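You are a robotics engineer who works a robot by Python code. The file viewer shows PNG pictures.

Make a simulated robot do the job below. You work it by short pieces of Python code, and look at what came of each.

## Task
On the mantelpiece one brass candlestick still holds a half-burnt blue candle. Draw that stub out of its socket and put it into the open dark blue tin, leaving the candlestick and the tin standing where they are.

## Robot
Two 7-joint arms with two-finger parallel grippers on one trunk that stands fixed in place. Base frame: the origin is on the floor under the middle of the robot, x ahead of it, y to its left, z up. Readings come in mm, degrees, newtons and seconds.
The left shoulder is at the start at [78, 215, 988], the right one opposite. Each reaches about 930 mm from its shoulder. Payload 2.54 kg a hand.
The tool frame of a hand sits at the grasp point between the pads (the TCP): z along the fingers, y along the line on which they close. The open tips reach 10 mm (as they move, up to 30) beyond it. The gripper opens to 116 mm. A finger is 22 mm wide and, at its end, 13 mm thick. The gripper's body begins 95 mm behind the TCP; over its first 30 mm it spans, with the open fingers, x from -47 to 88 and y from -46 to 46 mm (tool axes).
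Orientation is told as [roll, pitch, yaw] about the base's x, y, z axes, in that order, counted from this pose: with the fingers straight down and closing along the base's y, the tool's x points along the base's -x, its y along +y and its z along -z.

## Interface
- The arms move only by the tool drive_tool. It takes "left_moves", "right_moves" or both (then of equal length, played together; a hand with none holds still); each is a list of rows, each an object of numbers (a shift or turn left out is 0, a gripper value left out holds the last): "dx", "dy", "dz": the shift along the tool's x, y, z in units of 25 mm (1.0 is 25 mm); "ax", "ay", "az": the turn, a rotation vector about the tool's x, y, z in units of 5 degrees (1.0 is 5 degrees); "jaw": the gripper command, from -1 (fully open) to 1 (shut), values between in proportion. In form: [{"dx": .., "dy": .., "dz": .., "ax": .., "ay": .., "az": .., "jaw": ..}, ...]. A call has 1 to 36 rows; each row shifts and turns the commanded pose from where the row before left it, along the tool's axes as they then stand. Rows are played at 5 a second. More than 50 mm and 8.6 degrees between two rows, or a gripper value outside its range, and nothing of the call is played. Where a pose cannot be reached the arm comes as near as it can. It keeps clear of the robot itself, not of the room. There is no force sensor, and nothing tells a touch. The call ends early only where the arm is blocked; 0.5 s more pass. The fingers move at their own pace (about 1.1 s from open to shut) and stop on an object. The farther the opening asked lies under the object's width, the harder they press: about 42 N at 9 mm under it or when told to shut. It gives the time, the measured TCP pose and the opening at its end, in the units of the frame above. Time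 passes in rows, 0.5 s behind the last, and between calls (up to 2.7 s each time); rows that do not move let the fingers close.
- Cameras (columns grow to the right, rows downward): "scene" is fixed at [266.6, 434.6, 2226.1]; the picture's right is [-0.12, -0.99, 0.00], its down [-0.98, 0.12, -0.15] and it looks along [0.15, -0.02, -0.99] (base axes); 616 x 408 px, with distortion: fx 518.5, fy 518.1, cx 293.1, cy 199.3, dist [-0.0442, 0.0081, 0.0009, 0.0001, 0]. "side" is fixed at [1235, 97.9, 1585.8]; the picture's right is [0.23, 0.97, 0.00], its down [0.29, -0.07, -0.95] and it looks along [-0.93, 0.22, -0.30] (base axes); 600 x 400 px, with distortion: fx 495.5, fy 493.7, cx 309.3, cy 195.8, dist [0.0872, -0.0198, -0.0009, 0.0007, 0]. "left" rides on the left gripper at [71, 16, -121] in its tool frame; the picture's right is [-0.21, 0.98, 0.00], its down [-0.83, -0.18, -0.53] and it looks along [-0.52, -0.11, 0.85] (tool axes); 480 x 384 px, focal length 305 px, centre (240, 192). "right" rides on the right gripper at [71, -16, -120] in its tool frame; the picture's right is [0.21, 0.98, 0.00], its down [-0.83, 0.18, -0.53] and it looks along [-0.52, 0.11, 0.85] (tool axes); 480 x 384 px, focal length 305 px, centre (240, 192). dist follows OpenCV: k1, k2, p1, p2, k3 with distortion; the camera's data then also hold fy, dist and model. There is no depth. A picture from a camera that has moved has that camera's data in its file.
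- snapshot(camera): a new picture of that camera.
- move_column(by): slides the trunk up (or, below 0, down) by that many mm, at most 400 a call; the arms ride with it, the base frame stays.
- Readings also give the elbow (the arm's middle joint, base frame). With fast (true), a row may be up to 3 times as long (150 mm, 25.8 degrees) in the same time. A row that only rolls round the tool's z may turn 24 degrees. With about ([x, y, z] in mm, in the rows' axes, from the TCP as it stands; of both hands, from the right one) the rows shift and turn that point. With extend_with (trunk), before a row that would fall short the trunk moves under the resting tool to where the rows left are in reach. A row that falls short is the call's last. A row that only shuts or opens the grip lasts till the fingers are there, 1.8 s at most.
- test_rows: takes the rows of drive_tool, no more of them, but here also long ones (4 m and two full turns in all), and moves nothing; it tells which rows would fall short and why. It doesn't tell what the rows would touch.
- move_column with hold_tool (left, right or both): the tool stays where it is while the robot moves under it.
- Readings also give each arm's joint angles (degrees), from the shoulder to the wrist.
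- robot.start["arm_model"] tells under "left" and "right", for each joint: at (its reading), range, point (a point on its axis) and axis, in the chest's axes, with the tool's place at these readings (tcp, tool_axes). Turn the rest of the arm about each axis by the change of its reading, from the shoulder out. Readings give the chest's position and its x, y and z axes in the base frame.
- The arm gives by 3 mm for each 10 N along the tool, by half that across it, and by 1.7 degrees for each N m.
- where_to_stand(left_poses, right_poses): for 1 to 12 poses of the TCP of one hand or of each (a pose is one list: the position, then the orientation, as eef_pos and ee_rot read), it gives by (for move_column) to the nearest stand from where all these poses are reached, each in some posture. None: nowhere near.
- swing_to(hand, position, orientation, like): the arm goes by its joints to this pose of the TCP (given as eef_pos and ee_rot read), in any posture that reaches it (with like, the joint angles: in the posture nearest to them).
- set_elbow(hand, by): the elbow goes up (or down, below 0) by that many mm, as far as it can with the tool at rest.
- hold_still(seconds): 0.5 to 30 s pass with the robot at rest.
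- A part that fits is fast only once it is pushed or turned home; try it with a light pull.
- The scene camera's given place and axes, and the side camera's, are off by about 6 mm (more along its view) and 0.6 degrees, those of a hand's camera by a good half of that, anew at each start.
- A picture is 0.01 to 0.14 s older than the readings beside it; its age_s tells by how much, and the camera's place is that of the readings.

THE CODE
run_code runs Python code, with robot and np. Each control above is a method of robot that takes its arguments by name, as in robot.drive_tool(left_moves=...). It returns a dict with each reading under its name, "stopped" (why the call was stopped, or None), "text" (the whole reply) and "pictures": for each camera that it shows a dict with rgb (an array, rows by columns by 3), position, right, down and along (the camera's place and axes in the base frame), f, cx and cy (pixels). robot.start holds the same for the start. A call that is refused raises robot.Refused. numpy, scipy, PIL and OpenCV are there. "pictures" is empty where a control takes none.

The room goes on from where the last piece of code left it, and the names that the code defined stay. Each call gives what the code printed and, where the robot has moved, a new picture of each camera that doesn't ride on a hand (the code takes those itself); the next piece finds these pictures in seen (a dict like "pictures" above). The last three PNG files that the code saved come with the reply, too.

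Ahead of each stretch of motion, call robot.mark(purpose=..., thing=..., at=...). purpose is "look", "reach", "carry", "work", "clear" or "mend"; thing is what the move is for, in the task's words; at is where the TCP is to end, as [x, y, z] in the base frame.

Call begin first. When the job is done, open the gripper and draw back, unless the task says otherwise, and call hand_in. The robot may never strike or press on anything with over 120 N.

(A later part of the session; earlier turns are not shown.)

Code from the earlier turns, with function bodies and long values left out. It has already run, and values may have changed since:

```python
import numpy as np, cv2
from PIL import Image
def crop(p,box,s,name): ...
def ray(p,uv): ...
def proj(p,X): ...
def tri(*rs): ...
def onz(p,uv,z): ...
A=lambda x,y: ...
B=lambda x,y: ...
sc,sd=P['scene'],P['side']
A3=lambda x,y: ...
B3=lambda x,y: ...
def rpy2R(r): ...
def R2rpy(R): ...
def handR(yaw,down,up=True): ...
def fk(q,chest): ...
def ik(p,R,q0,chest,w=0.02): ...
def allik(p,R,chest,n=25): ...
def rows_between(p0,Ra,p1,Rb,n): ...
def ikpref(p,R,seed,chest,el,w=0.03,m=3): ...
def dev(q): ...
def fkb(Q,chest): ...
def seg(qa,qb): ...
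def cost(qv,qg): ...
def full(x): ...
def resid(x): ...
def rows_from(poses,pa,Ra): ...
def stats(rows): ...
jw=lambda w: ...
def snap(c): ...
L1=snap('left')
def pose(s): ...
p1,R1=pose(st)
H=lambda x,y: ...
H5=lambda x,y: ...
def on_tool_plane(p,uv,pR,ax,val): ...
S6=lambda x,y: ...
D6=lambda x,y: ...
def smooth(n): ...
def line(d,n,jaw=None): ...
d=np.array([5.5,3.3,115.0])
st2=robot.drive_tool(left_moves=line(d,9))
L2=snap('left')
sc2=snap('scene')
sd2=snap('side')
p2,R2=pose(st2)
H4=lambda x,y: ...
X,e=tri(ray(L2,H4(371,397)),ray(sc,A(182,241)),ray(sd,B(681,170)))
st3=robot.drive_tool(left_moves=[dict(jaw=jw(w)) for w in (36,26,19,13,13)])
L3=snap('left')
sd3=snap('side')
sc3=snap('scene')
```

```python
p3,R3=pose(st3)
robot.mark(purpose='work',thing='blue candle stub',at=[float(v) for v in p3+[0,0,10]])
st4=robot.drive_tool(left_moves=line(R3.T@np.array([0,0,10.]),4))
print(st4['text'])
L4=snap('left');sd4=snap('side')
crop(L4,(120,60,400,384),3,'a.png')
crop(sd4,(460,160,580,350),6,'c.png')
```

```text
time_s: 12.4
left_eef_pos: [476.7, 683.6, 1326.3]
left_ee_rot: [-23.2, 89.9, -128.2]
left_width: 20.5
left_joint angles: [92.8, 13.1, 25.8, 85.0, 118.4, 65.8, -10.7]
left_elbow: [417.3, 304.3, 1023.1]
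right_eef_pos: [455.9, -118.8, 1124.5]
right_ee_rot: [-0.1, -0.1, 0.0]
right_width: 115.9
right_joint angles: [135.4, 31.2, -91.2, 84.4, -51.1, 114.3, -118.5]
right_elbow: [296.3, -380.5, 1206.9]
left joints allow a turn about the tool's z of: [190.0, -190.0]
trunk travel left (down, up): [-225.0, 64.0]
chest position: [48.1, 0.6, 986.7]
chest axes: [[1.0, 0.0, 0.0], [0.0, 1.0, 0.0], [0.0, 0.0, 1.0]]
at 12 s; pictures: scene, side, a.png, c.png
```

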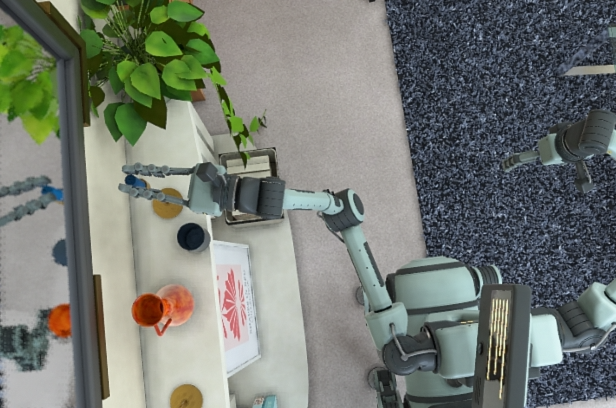

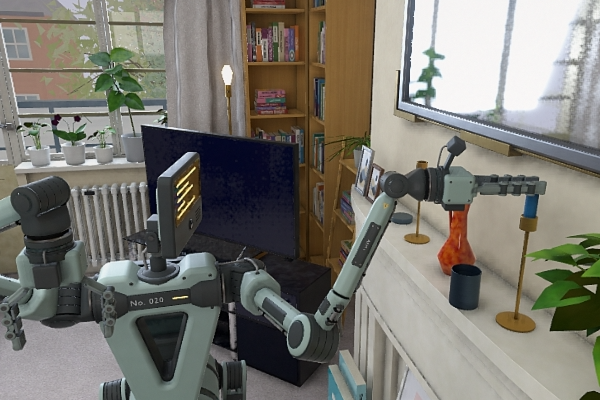

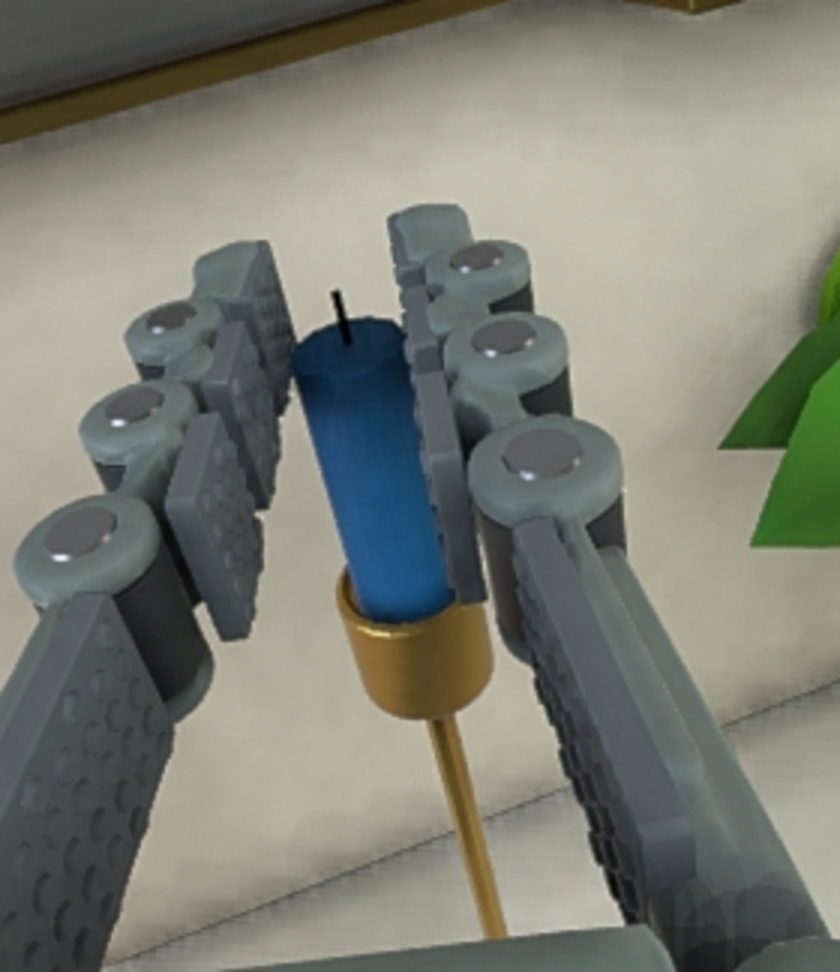

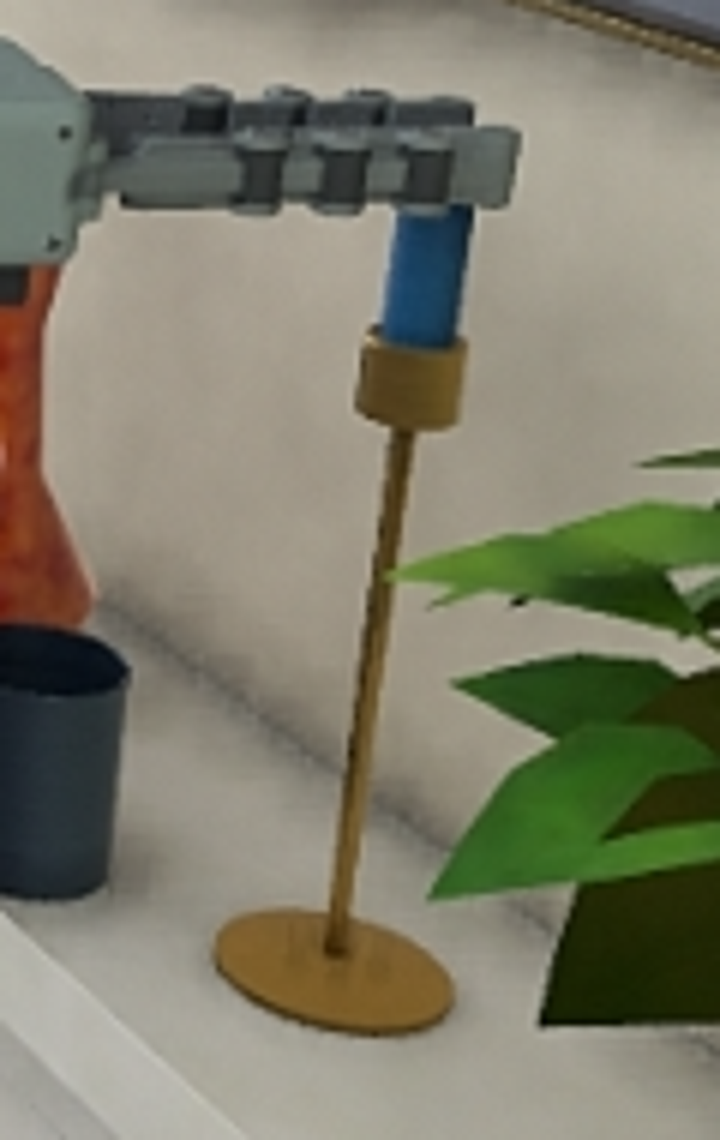

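```python
r=robot.snapshot(camera='left');print(r['text']);L5=r['pictures']['left']
p4,R4=pose(st4)
H3=lambda x,y:(120+(x+.5)/3-.5,60+(y+.5)/3-.5)
print('top before',on_tool_plane(L3,H3(333,294),(p3,R3),2,21),'after',on_tool_plane(L4,H3(347,343),(p4,R4),2,21))
for nm,L,pR,a,b in (('L3',L3,(p3,R3),(270,241),(386,217)),('L4',L4,(p4,R4),(267,241),(389,217))):
    print(nm,L['age_s'],on_tool_plane(L,H3(*a),pR,0,11),on_tool_plane(L,H3(*b),pR,0,11))
ims=[Image.fromarray(L['rgb']).crop((180,115,290,225)).resize((550,550),Image.BICUBIC) for L in (L3,L4,L5)]
W=Image.new('RGB',(1650,550));[W.paste(im,(550*i,0)) for i,im in enumerate(ims)];W.save('a.png')
sc5=snap('scene')
ims=[Image.fromarray(L['rgb']).crop((110,155,180,215)).resize((700,600),Image.BICUBIC) for L in (sc3,sc5)]
W=Image.new('RGB',(1400,600));[W.paste(im,(700*i,0)) for i,im in enumerate(ims)];W.save('b.png')
```

```text
taken
top before [ 5.6 -4.1 21. ] after [-4.4 -4.4 21. ]
L3 0.037 [ 11.  -15.1  37.2] [11.   6.5 37. ]
L4 0.047 [ 11.  -16.1  36.7] [11.   6.6 36. ]
at 12 s; pictures: a.png, b.png
```

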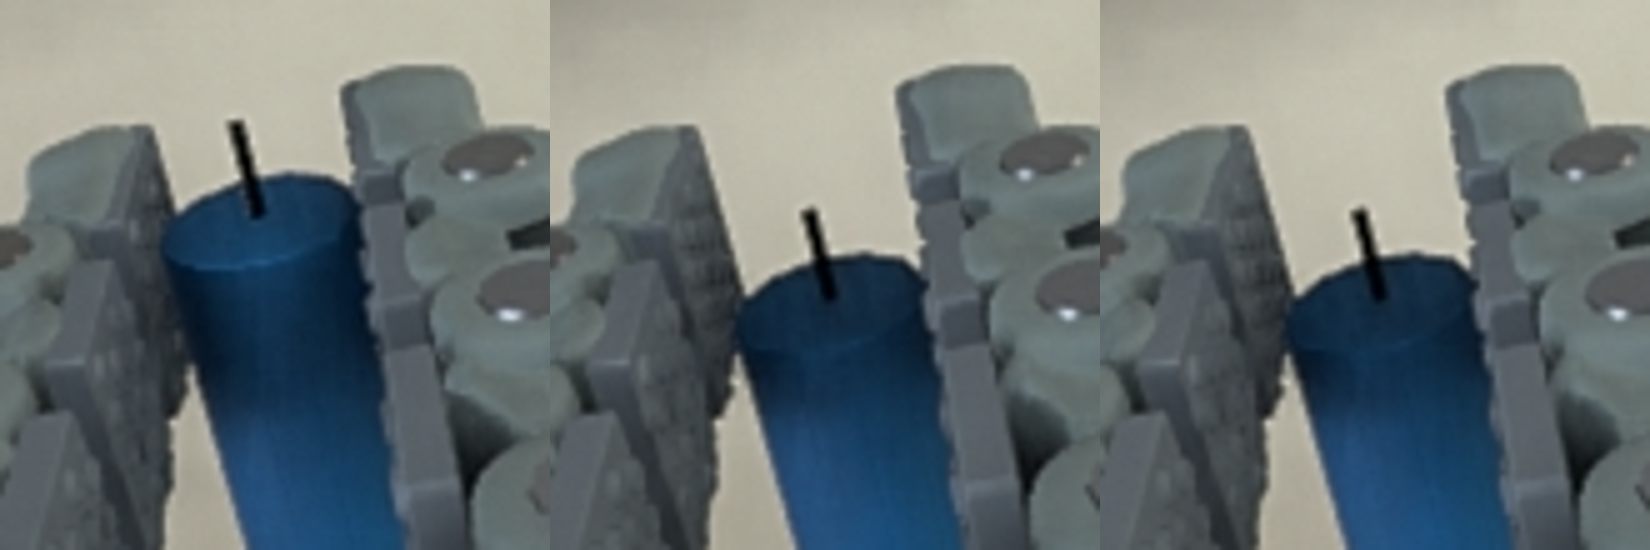

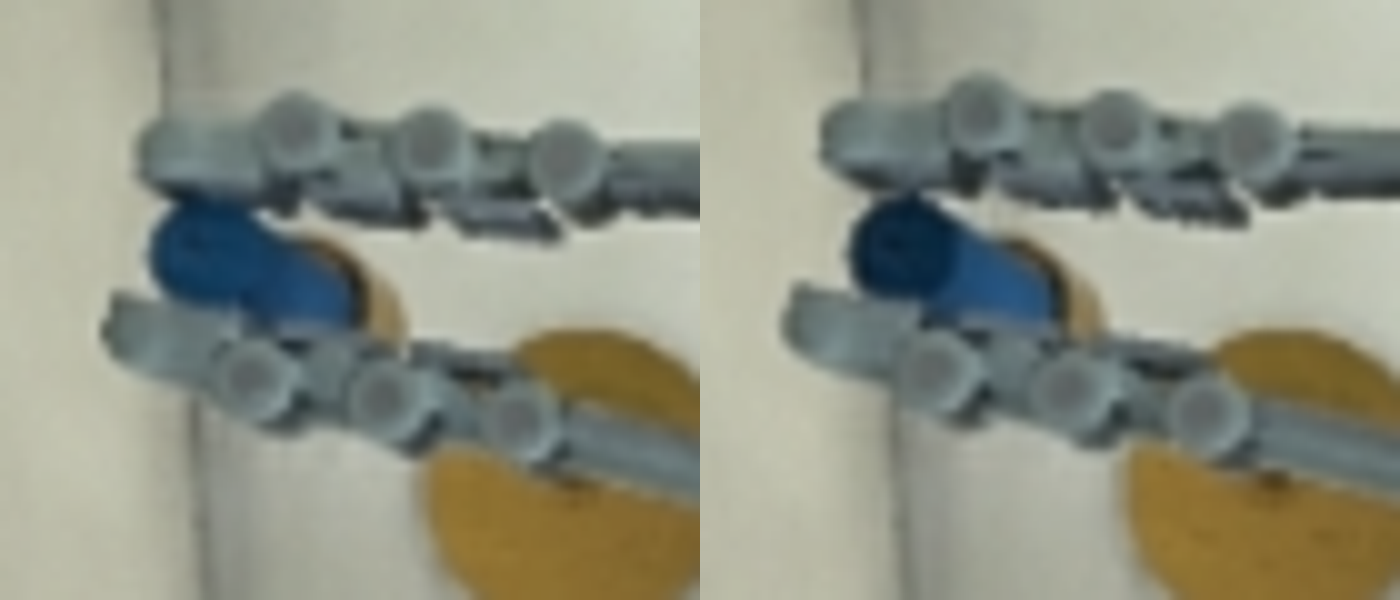

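```python
robot.mark(purpose='mend',thing='blue candle stub',at=[float(v) for v in p4+[0,0,-12]])
rr=[dict(jaw=jw(31))]+line(R4.T@np.array([0,0,-12.]),3,jw(31))+[dict(jaw=1.0)]
st5=robot.drive_tool(left_moves=rr)
print(st5['text'])
L6=snap('left');sd6=snap('side');L7=snap('left')
ims=[Image.fromarray(L['rgb']).crop((180,115,290,225)).resize((550,550),Image.BICUBIC) for L in (L3,L6,L7)]
W=Image.new('RGB',(1650,550));[W.paste(im,(550*i,0)) for i,im in enumerate(ims)];W.save('a.png')
crop(sd6,(460,160,580,350),6,'c.png')
```

```text
time_s: 14.8
left_eef_pos: [477.0, 683.4, 1315.7]
left_ee_rot: [-26.0, 89.9, -130.8]
left_width: 20.5
left_joint angles: [91.1, 12.7, 26.5, 86.7, 118.9, 65.5, -11.0]
left_elbow: [416.9, 300.5, 1013.1]
right_eef_pos: [455.9, -118.8, 1124.5]
right_ee_rot: [-0.1, -0.1, 0.0]
right_width: 115.9
right_joint angles: [135.4, 31.2, -91.2, 84.4, -51.1, 114.3, -118.5]
right_elbow: [296.3, -380.5, 1206.9]
left joints allow a turn about the tool's z of: [190.0, -190.0]
trunk travel left (down, up): [-225.0, 64.0]
chest position: [48.1, 0.6, 986.7]
chest axes: [[1.0, 0.0, 0.0], [0.0, 1.0, 0.0], [0.0, 0.0, 1.0]]
at 15 s; pictures: scene, side, a.png, c.png
```

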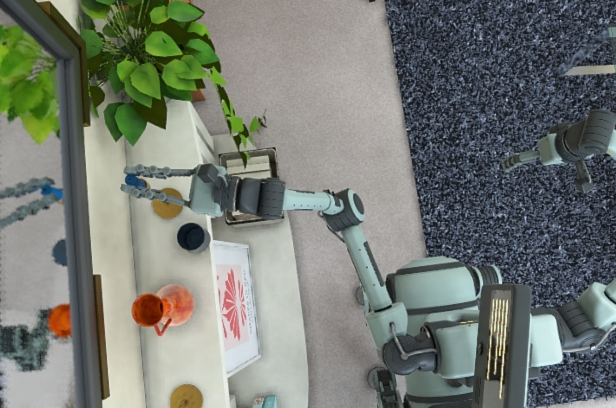

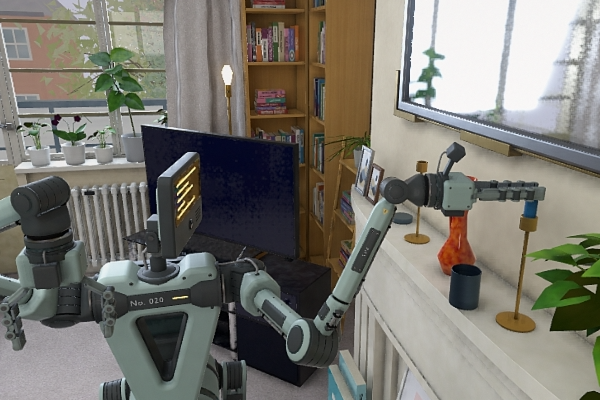

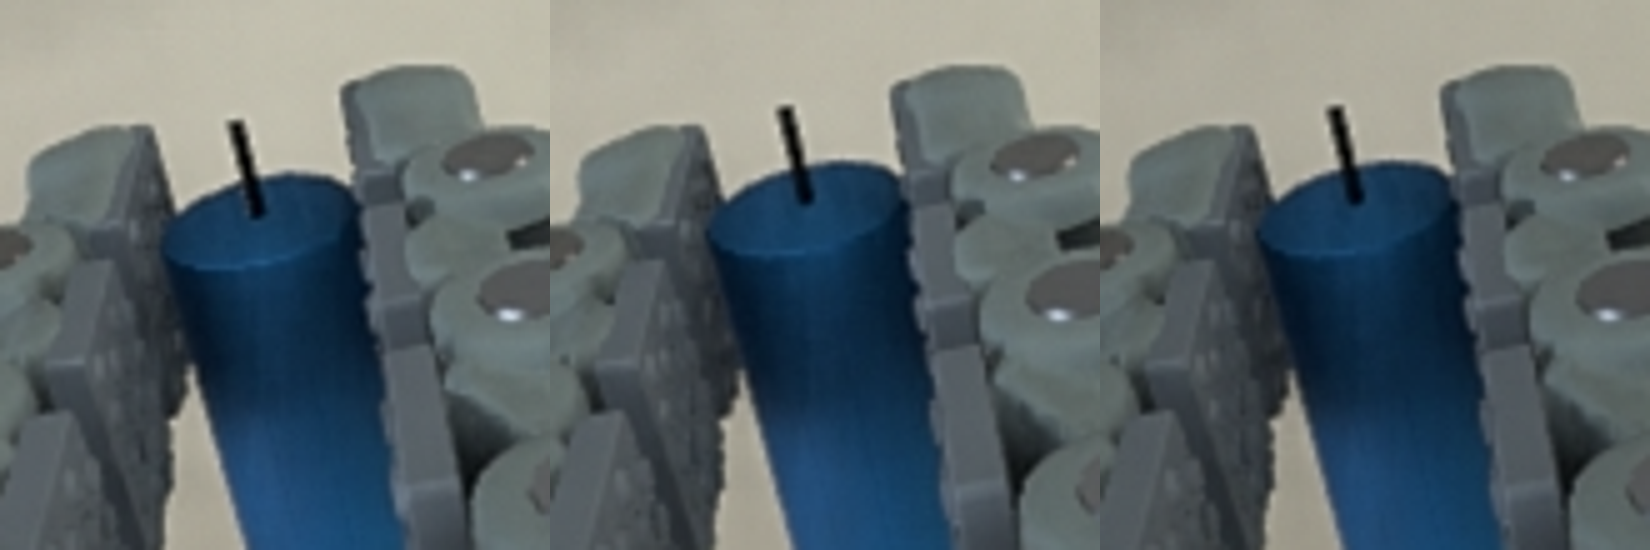

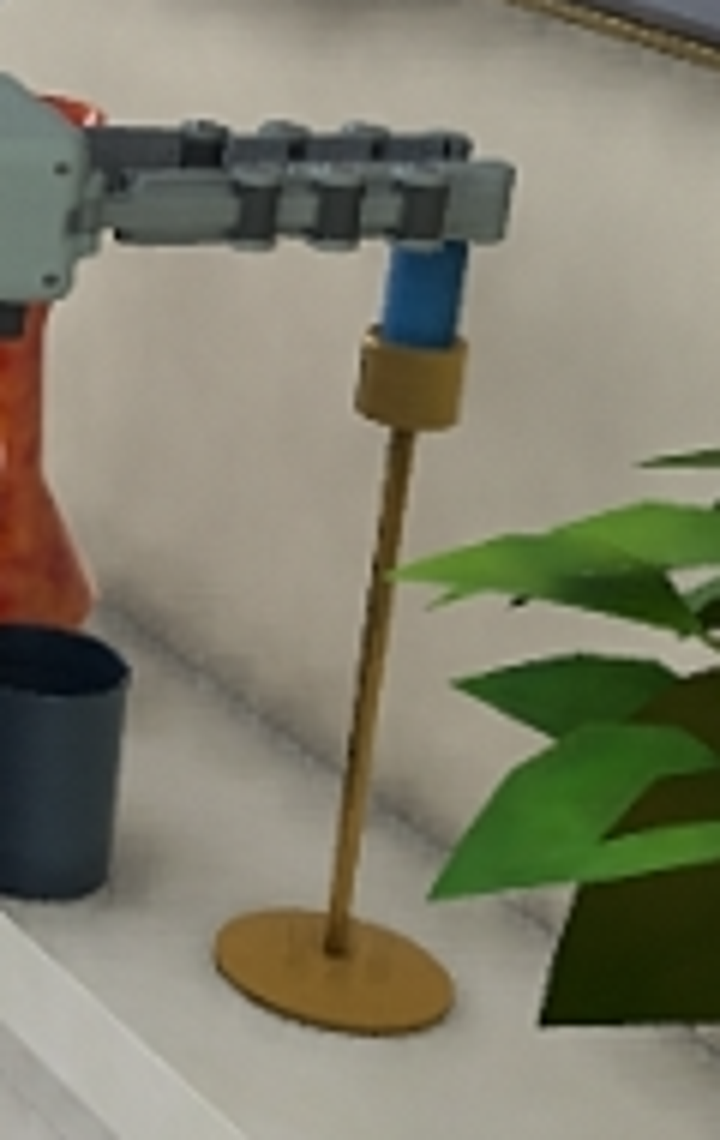

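```python
p5,R5=pose(st5)
robot.mark(purpose='work',thing='blue candle stub',at=[float(v) for v in p5+[0,0,8]])
st6=robot.drive_tool(left_moves=line(R5.T@np.array([0,0,8.]),4,1.0))
print(st6['text'])
L8=snap('left');sd8=snap('side')
ims=[Image.fromarray(L['rgb']).crop((180,115,310,315)).resize((520,800),Image.BICUBIC) for L in (L7,L8)]
W=Image.new('RGB',(1040,800));[W.paste(im,(520*i,0)) for i,im in enumerate(ims)];W.save('a.png')
crop(sd8,(460,160,580,350),6,'c.png')
```

```text
time_s: 15.9
left_eef_pos: [475.4, 683.7, 1322.7]
left_ee_rot: [-21.2, 89.7, -126.0]
left_width: 20.5
left_joint angles: [92.4, 12.9, 26.1, 85.5, 118.5, 65.7, -10.9]
left_elbow: [416.6, 301.0, 1019.2]
right_eef_pos: [456.0, -118.8, 1124.5]
right_ee_rot: [-0.1, -0.1, 0.0]
right_width: 115.9
right_joint angles: [135.4, 31.2, -91.2, 84.4, -51.1, 114.3, -118.5]
right_elbow: [296.3, -380.5, 1206.9]
left joints allow a turn about the tool's z of: [190.0, -190.0]
trunk travel left (down, up): [-225.0, 64.0]
chest position: [48.1, 0.6, 986.7]
chest axes: [[1.0, 0.0, 0.0], [0.0, 1.0, 0.0], [0.0, 0.0, 1.0]]
at 16 s; pictures: scene, side, a.png, c.png
```

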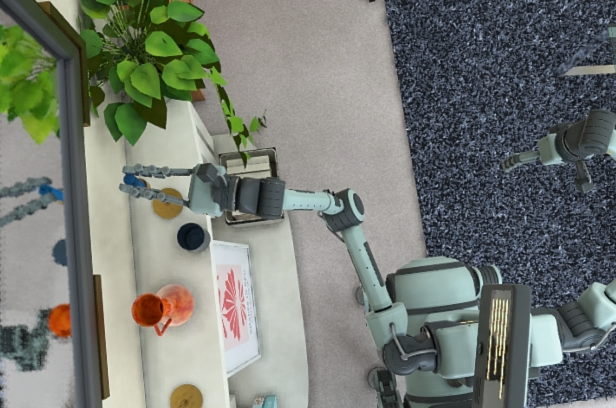

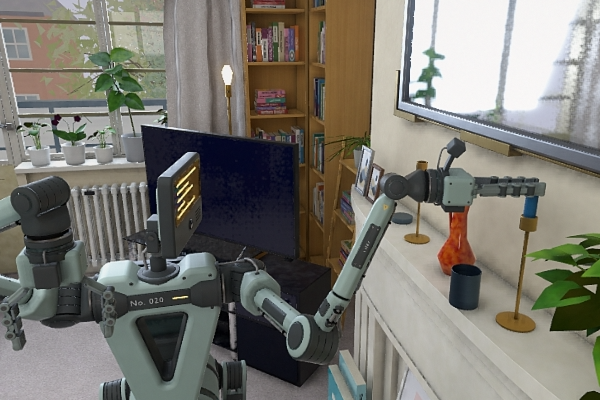

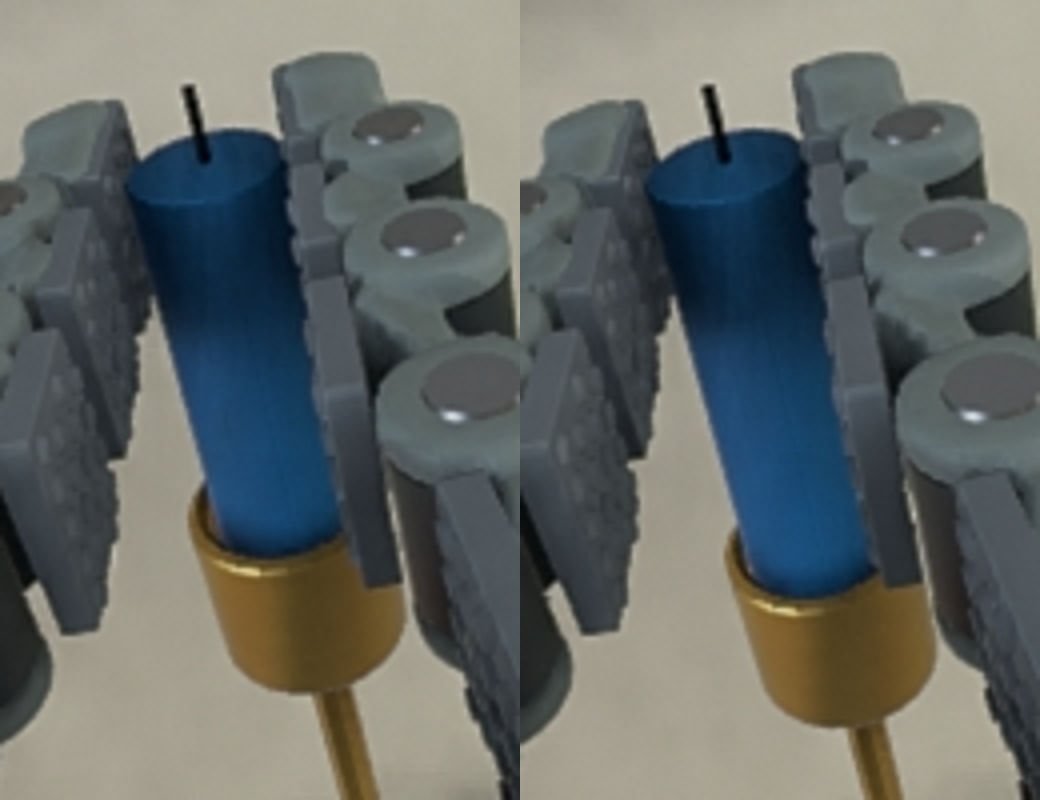

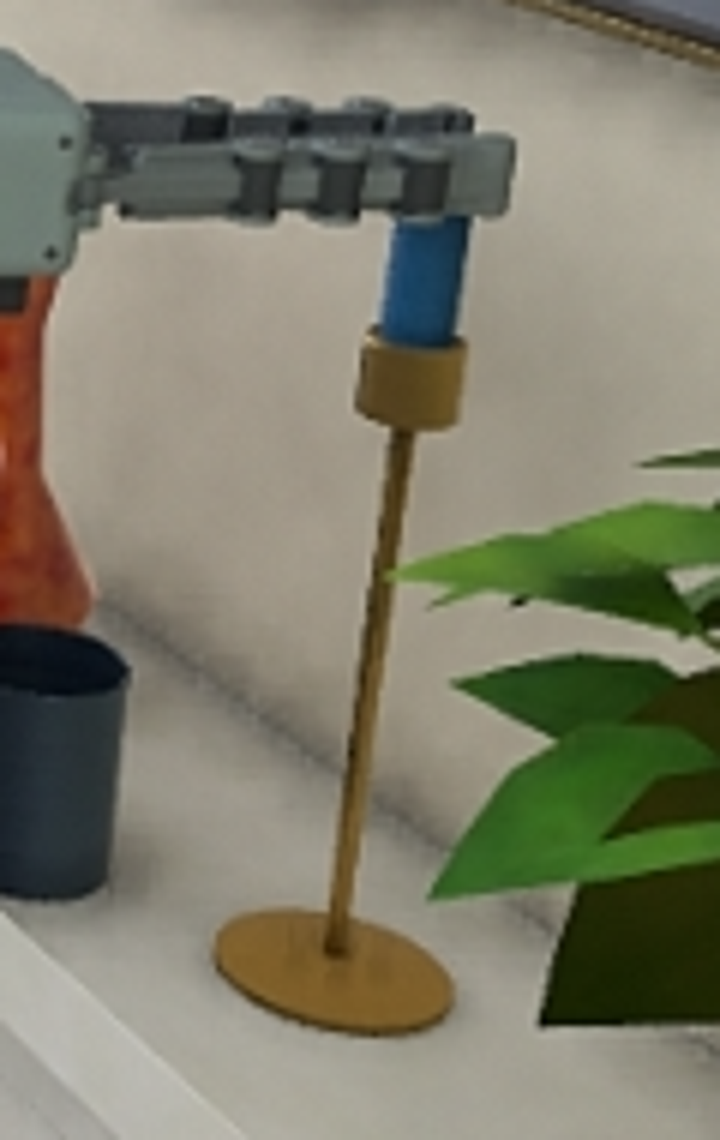

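```python
p6,R6=pose(st6)
Rw=handR(75,0,True)
off=Rw@np.array([0,-3.3,17.0])     # candle axis from the TCP reading
tin=np.array([385.1,640.7,1121.5])
goal=np.array([tin[0]-off[0],tin[1]-off[1],1216.])
top=p6+[0,0,36]
way=[p6+[0,0,z] for z in (3,9,17,25,32)]
c0,c1,c2,c3=way[-1],way[-1]+[0,0,32],np.array([goal[0],goal[1],1385.]),goal
for s in np.linspace(0,1,15)[1:]:
    u=s*(1+s-s*s)*0.5+0.5*s*s*(3-2*s)
    way.append((1-u)**3*c0+3*u*(1-u)**2*c1+3*u*u*(1-u)*c2+u**3*c3)
for w in way: print(w.round(),'candle bottom',round(w[2]-72),'side gap',round(np.linalg.norm((w+off-[476.5,700,0])[:2])))
rr=rows_from([(w,R6) for w in way],p6,R6)
for r_ in rr: r_['jaw']=1.0
print(stats(rr),robot.test_rows(left_moves=rr+line([-80,0,0],2))['text'])
```

```text
[ 475.  684. 1326.] candle bottom 1254 side gap 1
[ 475.  684. 1332.] candle bottom 1260 side gap 1
[ 475.  684. 1340.] candle bottom 1268 side gap 1
[ 475.  684. 1348.] candle bottom 1276 side gap 1
[ 475.  684. 1355.] candle bottom 1283 side gap 1
[ 475.  683. 1359.] candle bottom 1287 side gap 1
[ 472.  682. 1364.] candle bottom 1292 side gap 3
[ 467.  678. 1368.] candle bottom 1296 side gap 9
[ 459.  673. 1371.] candle bottom 1299 side gap 19
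[ 448.  665. 1370.] candle bottom 1298 side gap 33
[ 435.  657. 1364.] candle bottom 1292 side gap 48
[ 421.  648. 1353.] candle bottom 1281 side gap 64
[ 409.  640. 1336.] candle bottom 1264 side gap 79
[ 398.  633. 1314.] candle bottom 1242 side gap 92
[ 391.  628. 1288.] candle bottom 1216 side gap 101
[ 386.  625. 1262.] candle bottom 1190 side gap 106
[ 384.  624. 1239.] candle bottom 1167 side gap 108
[ 384.  623. 1222.] candle bottom 1150 side gap 109
[ 384.  623. 1216.] candle bottom 1144 side gap 109
(np.float64(27.082145871914076), np.float64(0.0)) every row is in reach
at 16 s; pictures: scene, side
```

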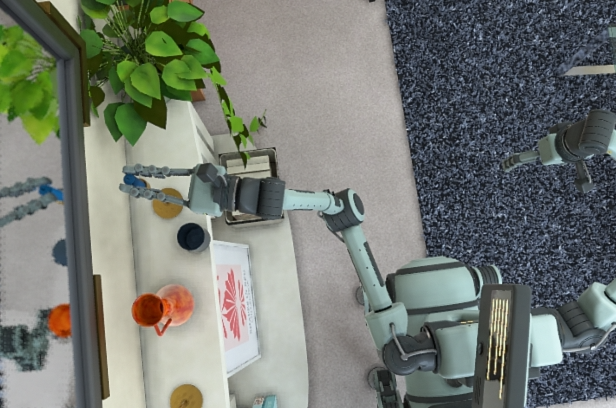

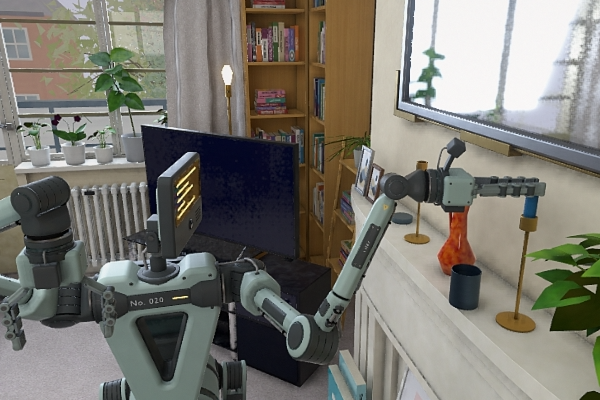

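```python
robot.mark(purpose='carry',thing='blue candle stub',at=[float(v) for v in goal])
st7=robot.drive_tool(left_moves=rr)
print(st7['text'])
L9=snap('left');sd9=snap('side');sc9=snap('scene')
crop(L9,(120,90,400,384),3,'a.png')
crop(sc9,(140,190,260,280),8,'b.png')
crop(sd9,(400,200,560,340),6,'c.png')
```

```text
time_s: 20.0
left_eef_pos: [383.6, 625.4, 1215.2]
left_ee_rot: [-133.1, 89.9, 122.0]
left_width: 20.5
left_joint angles: [75.7, 5.7, 30.3, 119.9, 125.9, 73.3, -26.5]
left_elbow: [420.5, 261.0, 921.4]
right_eef_pos: [455.9, -118.9, 1124.6]
right_ee_rot: [-0.1, -0.1, 0.0]
right_width: 115.9
right_joint angles: [135.4, 31.2, -91.2, 84.5, -51.2, 114.3, -118.4]
right_elbow: [297.2, -378.0, 1208.3]
left joints allow a turn about the tool's z of: [190.0, -220.0]
trunk travel left (down, up): [-225.0, 64.0]
chest position: [48.1, 0.6, 987.4]
chest axes: [[1.0, 0.0, 0.0], [0.0, 1.0, 0.0], [0.0, 0.0, 1.0]]
at 20 s; pictures: scene, side, a.png, b.png, c.png
```

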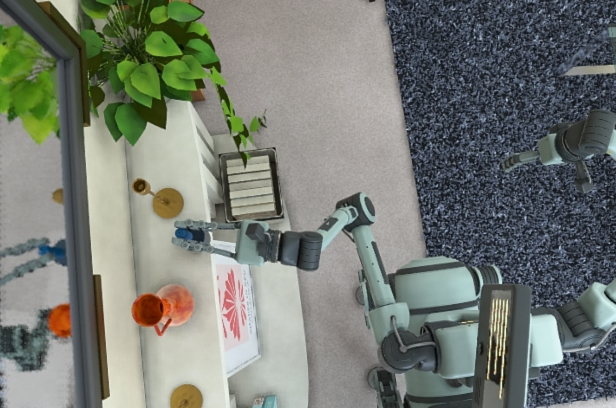

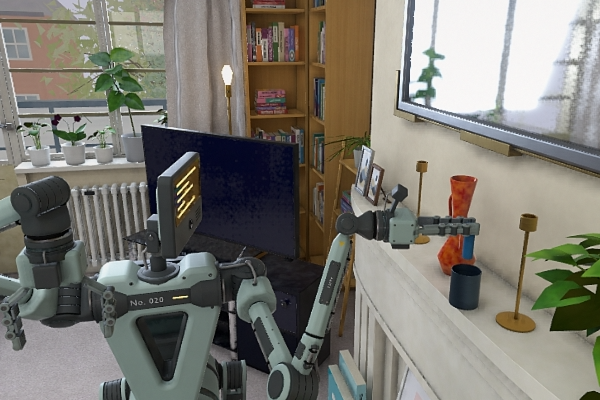

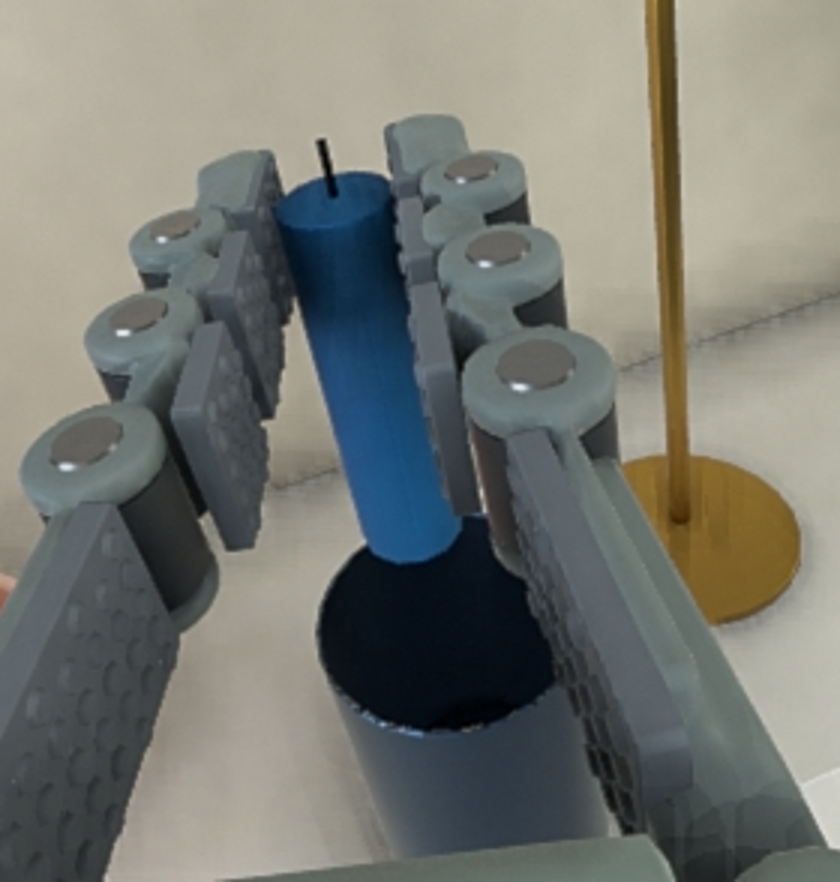

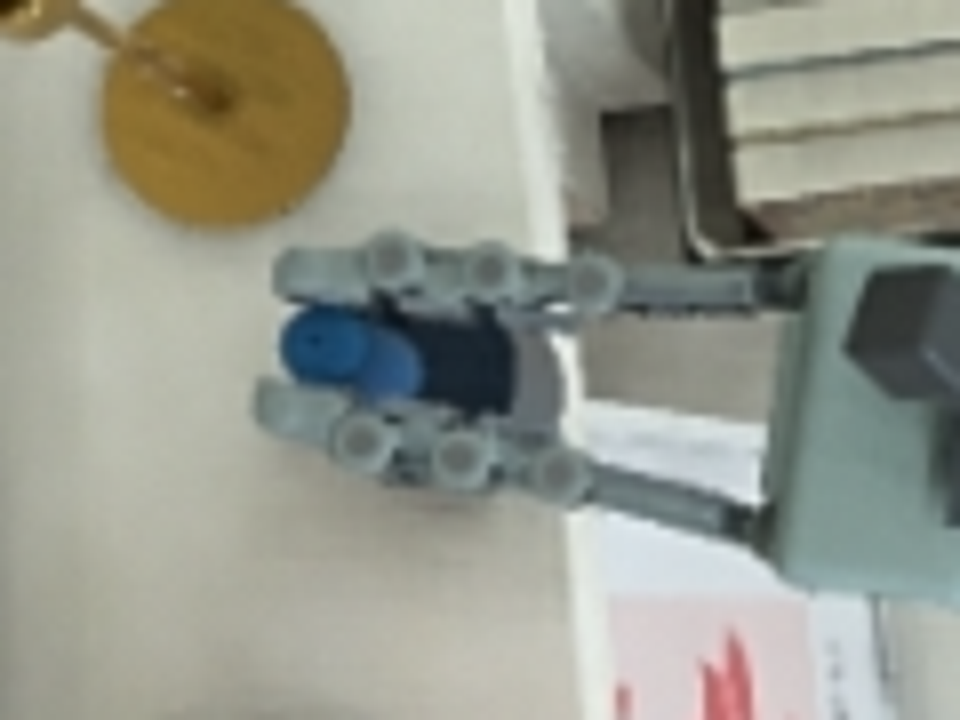

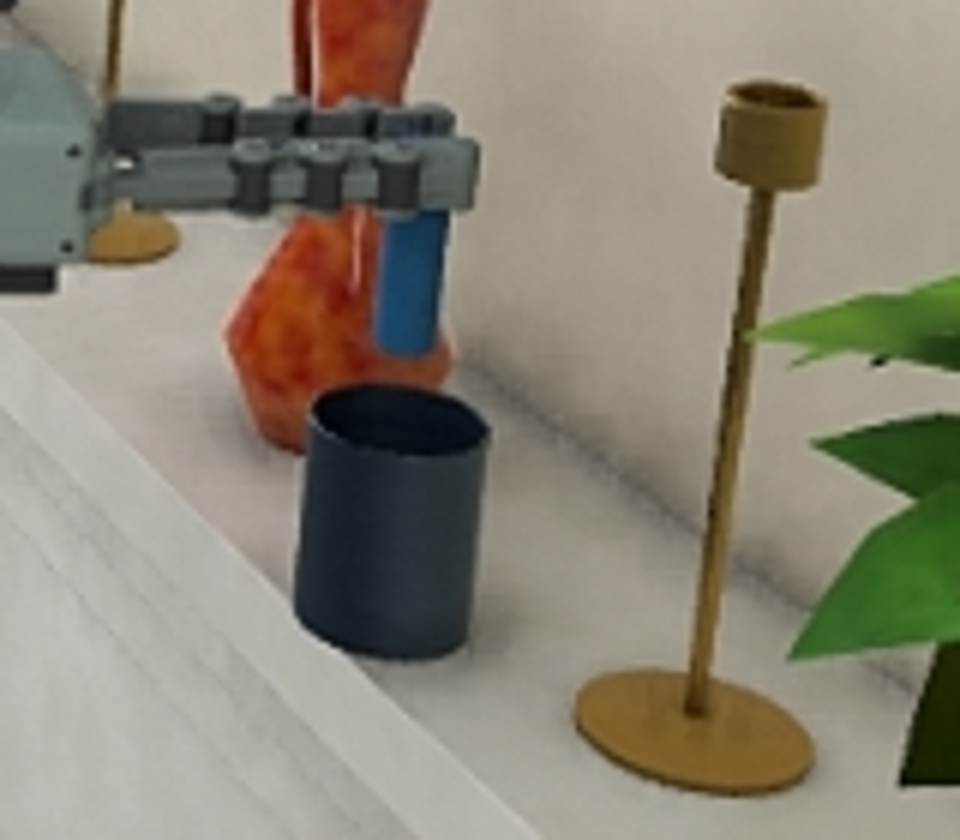

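```python
p7,R7=pose(st7)
E=lambda x,y:(400+(x+.5)/6-.5,200+(y+.5)/6-.5)
F=lambda x,y:(140+(x+.5)/8-.5,190+(y+.5)/8-.5)
G=lambda x,y:(120+(x+.5)/3-.5,90+(y+.5)/3-.5)
print('candle bottom',tri(ray(sd,E(405,346)),ray(L9,G(414,532))),tri(ray(sd,E(405,346)),ray(sc,F(386,363))))
print('candle top',tri(ray(sc,F(322,345)),ray(L9,G(333,197))))
print('tin top',tri(ray(sd,E(399,419)),ray(L9,G(440,620)),ray(sc,A(545,579))))
Xj,e=tri(ray(sd,E(401,152)),ray(sc,F(393,256)));print('near joint top',Xj,e,(R7.T@(Xj-p7)).round(1))
for x in (-11,-13,-15,-17):
    u=proj(sd,p7+R7@np.array([x,20,3]))[0];print(x,((u-[400,200]+.5)*6-.5).round())
for x in (-11,11):
    u=proj(sd,p7+R7@np.array([x,20,28]))[0];print('tip',x,((u-[400,200]+.5)*6-.5).round())
```

```text
candle bottom (array([ 382.5,  641.6, 1148. ]), [0.8, 0.8]) (array([ 385.5,  640.5, 1150.1]), [0.2, 0.2])
candle top (array([ 383.7,  641.5, 1224.3]), [0.1, 0.1])
tin top (array([ 384.3,  640.9, 1121.1]), [0.8, 1.7, 1.3])
near joint top [ 402.3  621.1 1230.1] [0.2, 0.2] [14.9 19.2  0.7]
-11 [402. 225.]
-13 [402. 231.]
-15 [401. 236.]
-17 [401. 242.]
tip -11 [479. 226.]
tip 11 [486. 165.]
at 20 s; pictures: none, as the robot has not moved
```

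```python
d=np.array([0.5,-0.5,-80.])
robot.mark(purpose='carry',thing='blue candle stub',at=[float(v) for v in p7+d])
st8=robot.drive_tool(left_moves=line(R7.T@d,9,1.0))
print(st8['text'])
L10=snap('left');sd10=snap('side')
crop(L10,(120,90,400,384),3,'a.png')
crop(sd10,(410,230,510,320),10,'c.png')
```

```text
time_s: 22.2
left_eef_pos: [385.1, 623.8, 1135.7]
left_ee_rot: [-120.2, 89.9, 134.8]
left_width: 20.5
left_joint angles: [62.7, 1.5, 36.3, 127.8, 130.8, 68.4, -23.6]
left_elbow: [395.0, 233.5, 843.6]
right_eef_pos: [455.9, -118.9, 1124.6]
right_ee_rot: [-0.1, -0.1, 0.0]
right_width: 115.9
right_joint angles: [135.4, 31.2, -91.2, 84.5, -51.2, 114.3, -118.4]
right_elbow: [297.2, -378.0, 1208.3]
left joints allow a turn about the tool's z of: [200.0, -220.0]
trunk travel left (down, up): [-225.0, 64.0]
chest position: [48.1, 0.6, 987.4]
chest axes: [[1.0, 0.0, 0.0], [0.0, 1.0, 0.0], [0.0, 0.0, 1.0]]
at 22 s; pictures: scene, side, a.png, c.png
```

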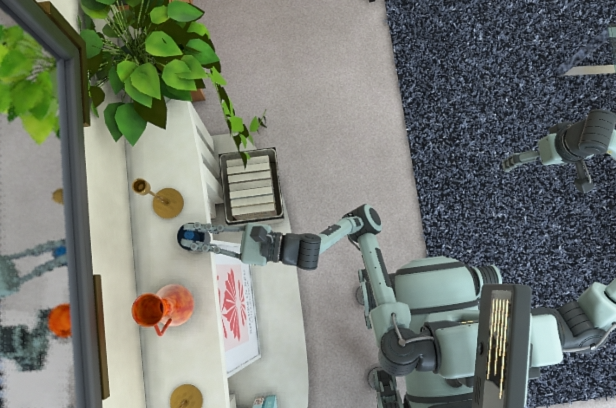

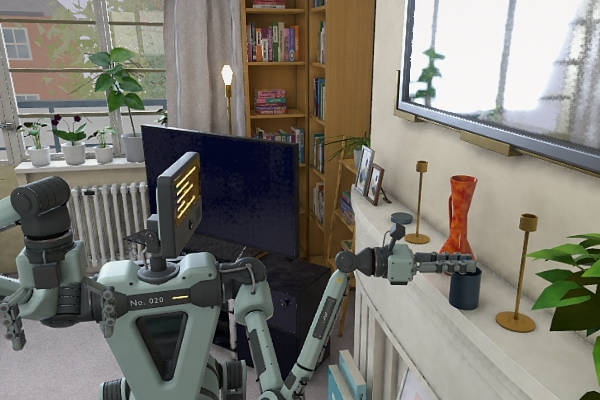

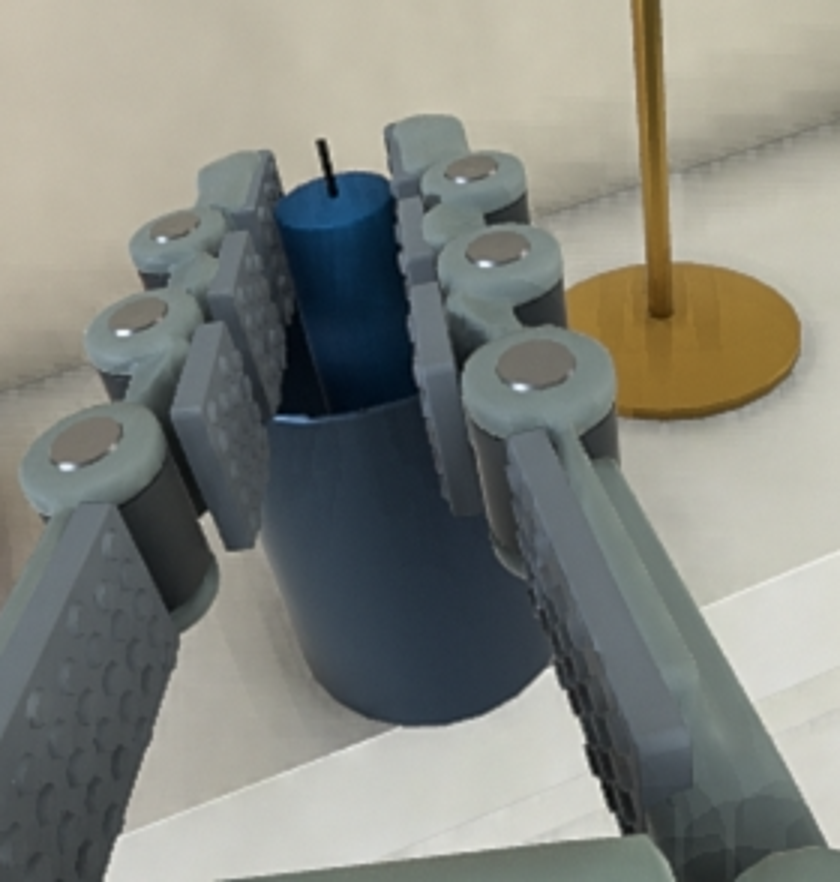

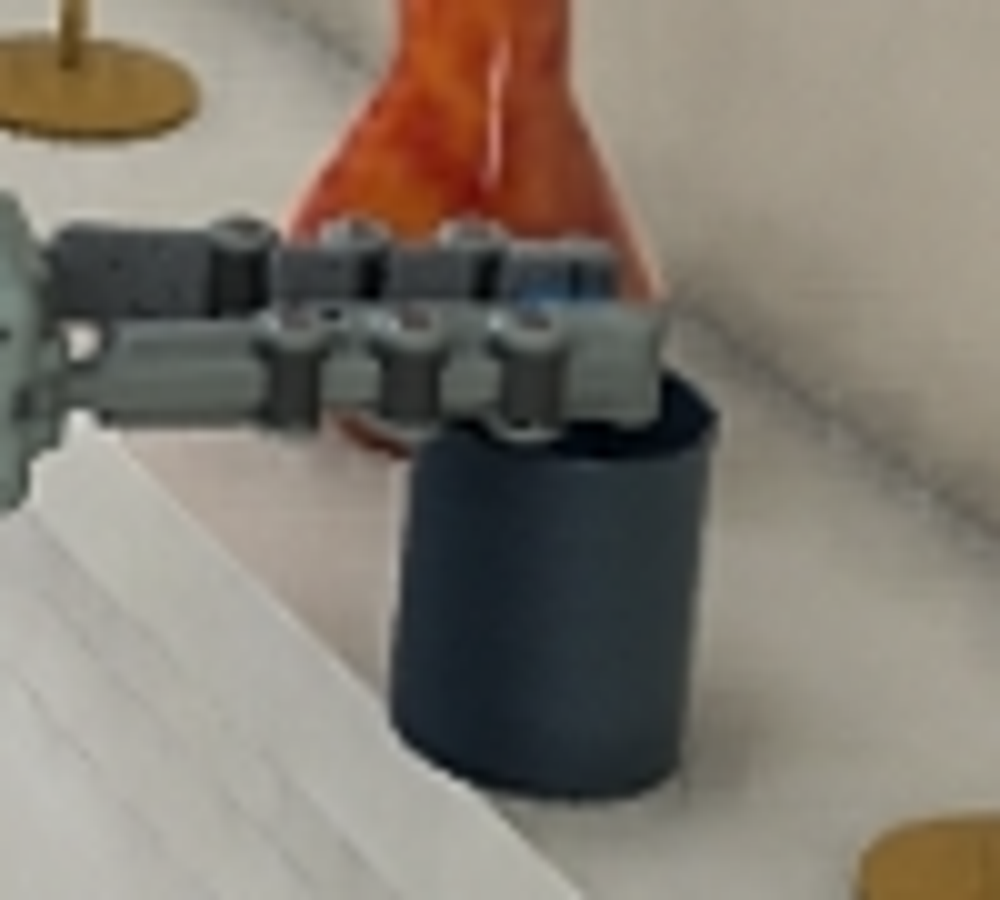

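```python
p8,R8=pose(st8)
robot.mark(purpose='clear',thing='blue candle stub',at=[float(v) for v in p8])
st9=robot.drive_tool(left_moves=[dict(jaw=jw(30))])
print(st9['text'])
L11=snap('left');sd11=snap('side')
crop(L11,(120,90,400,384),3,'a.png')
crop(sd11,(410,230,510,320),10,'c.png')
```

```text
time_s: 23.0
left_eef_pos: [384.9, 624.0, 1135.7]
left_ee_rot: [-114.4, 89.8, 140.7]
left_width: 30.0
left_joint angles: [62.7, 1.6, 36.3, 127.8, 130.9, 68.4, -23.6]
left_elbow: [395.0, 233.5, 843.6]
right_eef_pos: [455.9, -118.8, 1124.6]
right_ee_rot: [-0.1, -0.1, 0.0]
right_width: 115.9
right_joint angles: [135.4, 31.2, -91.2, 84.5, -51.2, 114.3, -118.4]
right_elbow: [297.2, -378.0, 1208.3]
left joints allow a turn about the tool's z of: [200.0, -220.0]
trunk travel left (down, up): [-225.0, 64.0]
chest position: [48.1, 0.6, 987.4]
chest axes: [[1.0, 0.0, 0.0], [0.0, 1.0, 0.0], [0.0, 0.0, 1.0]]
at 23 s; pictures: scene, side, a.png, c.png
```

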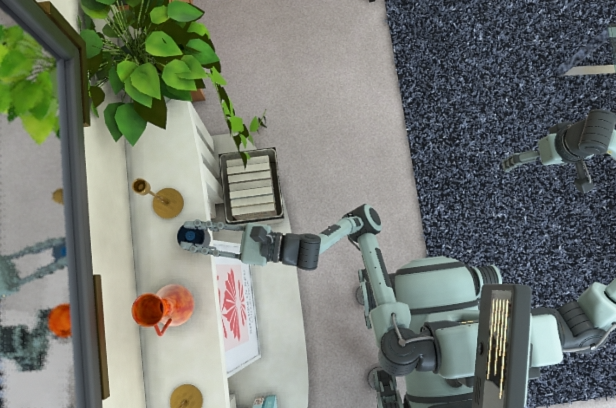

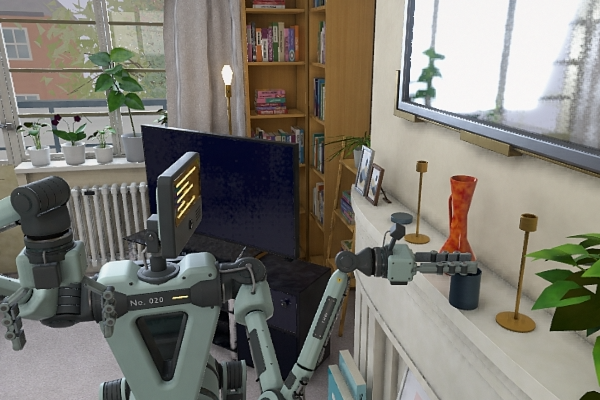

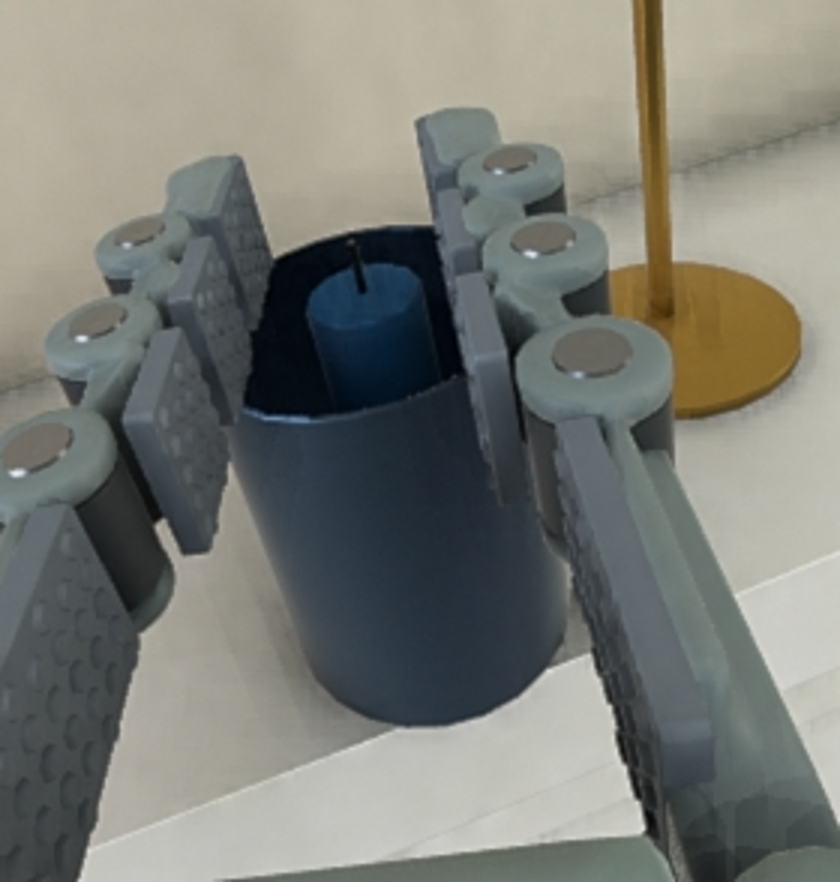

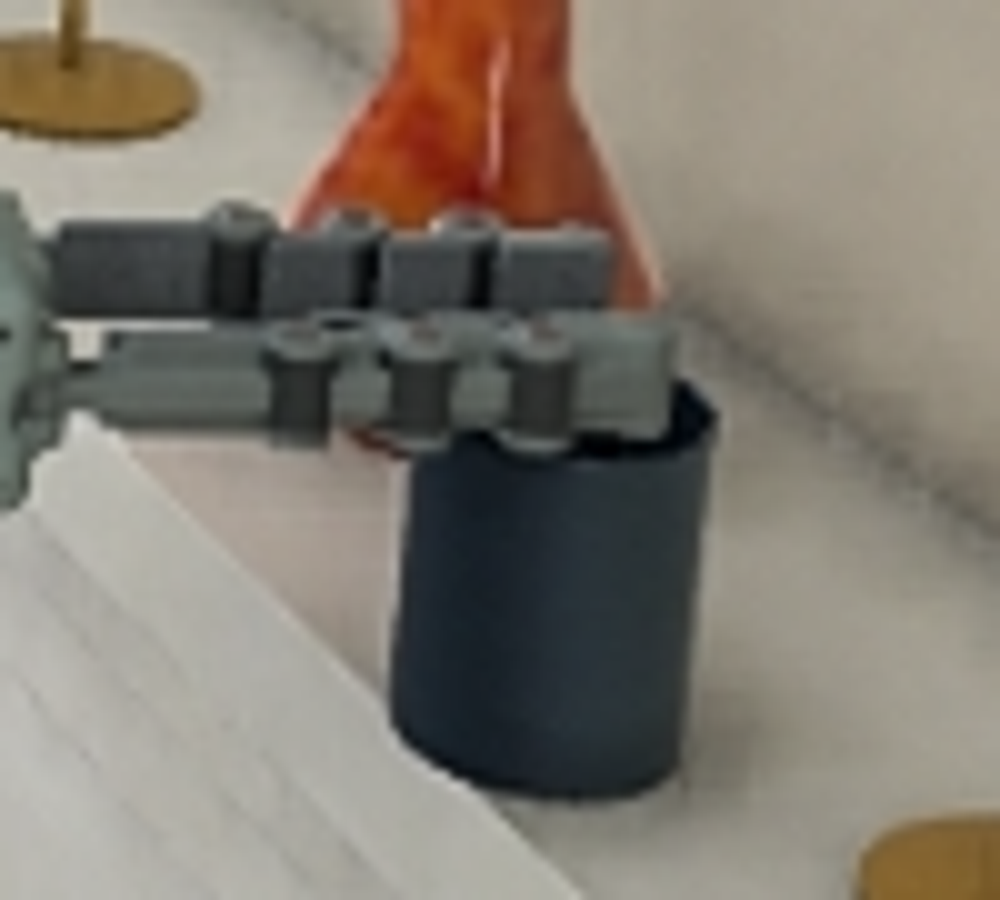

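```python
p9,R9=pose(st9)
ups=[5,14,25,36,46,54,60,64,66,67];backs=[0,2,9,22,42,68,95,118,133,140]
way=[p9+[0,0,u]-b*Rw[:,2] for u,b in zip(ups,backs)]
rr=rows_from([(w,R9) for w in way],p9,R9)
for r_,w in zip(rr,[30,30,40,55,70,85,100,116,116,116]): r_['jaw']=jw(w)
t=robot.test_rows(left_moves=rr)['text'];print(t)
if 'every row' in t:
    robot.mark(purpose='clear',thing='blue candle stub',at=[float(v) for v in way[-1]])
    st10=robot.drive_tool(left_moves=rr);print(st10['text'])
    L12=snap('left');sd12=snap('side');sc12=snap('scene')
    crop(L12,(0,0,480,384),2,'a.png')
    def pair(a,b,box,s,name):
        ims=[Image.fromarray(p['rgb']).crop(box) for p in (a,b)];w,h=ims[0].size
        W=Image.new('RGB',(2*w*s,h*s));[W.paste(im.resize((w*s,h*s),Image.BICUBIC),(w*s*i,0)) for i,im in enumerate(ims)];W.save(name)
    pair(sc,sc12,(110,160,230,340),5,'b.png');pair(sd,sd12,(420,160,560,345),5,'c.png')
```

```text
every row is in reach
time_s: 25.5
left_eef_pos: [348.3, 487.5, 1202.4]
left_ee_rot: [-94.4, 89.8, 160.5]
left_width: 115.8
left_joint angles: [71.8, -8.0, 13.4, 134.6, 107.3, 81.7, -28.9]
left_elbow: [412.6, 174.2, 897.7]
right_eef_pos: [455.9, -118.9, 1124.6]
right_ee_rot: [-0.1, -0.1, 0.0]
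right_width: 115.9
right_joint angles: [135.4, 31.2, -91.2, 84.5, -51.2, 114.3, -118.4]
right_elbow: [297.2, -378.0, 1208.3]
left joints allow a turn about the tool's z of: [160.0, -200.0]
trunk travel left (down, up): [-225.0, 64.0]
chest position: [48.1, 0.5, 987.4]
chest axes: [[1.0, 0.0, 0.0], [0.0, 1.0, 0.0001], [0.0, -0.0001, 1.0]]
at 25 s; pictures: scene, side, a.png, b.png, c.png
```

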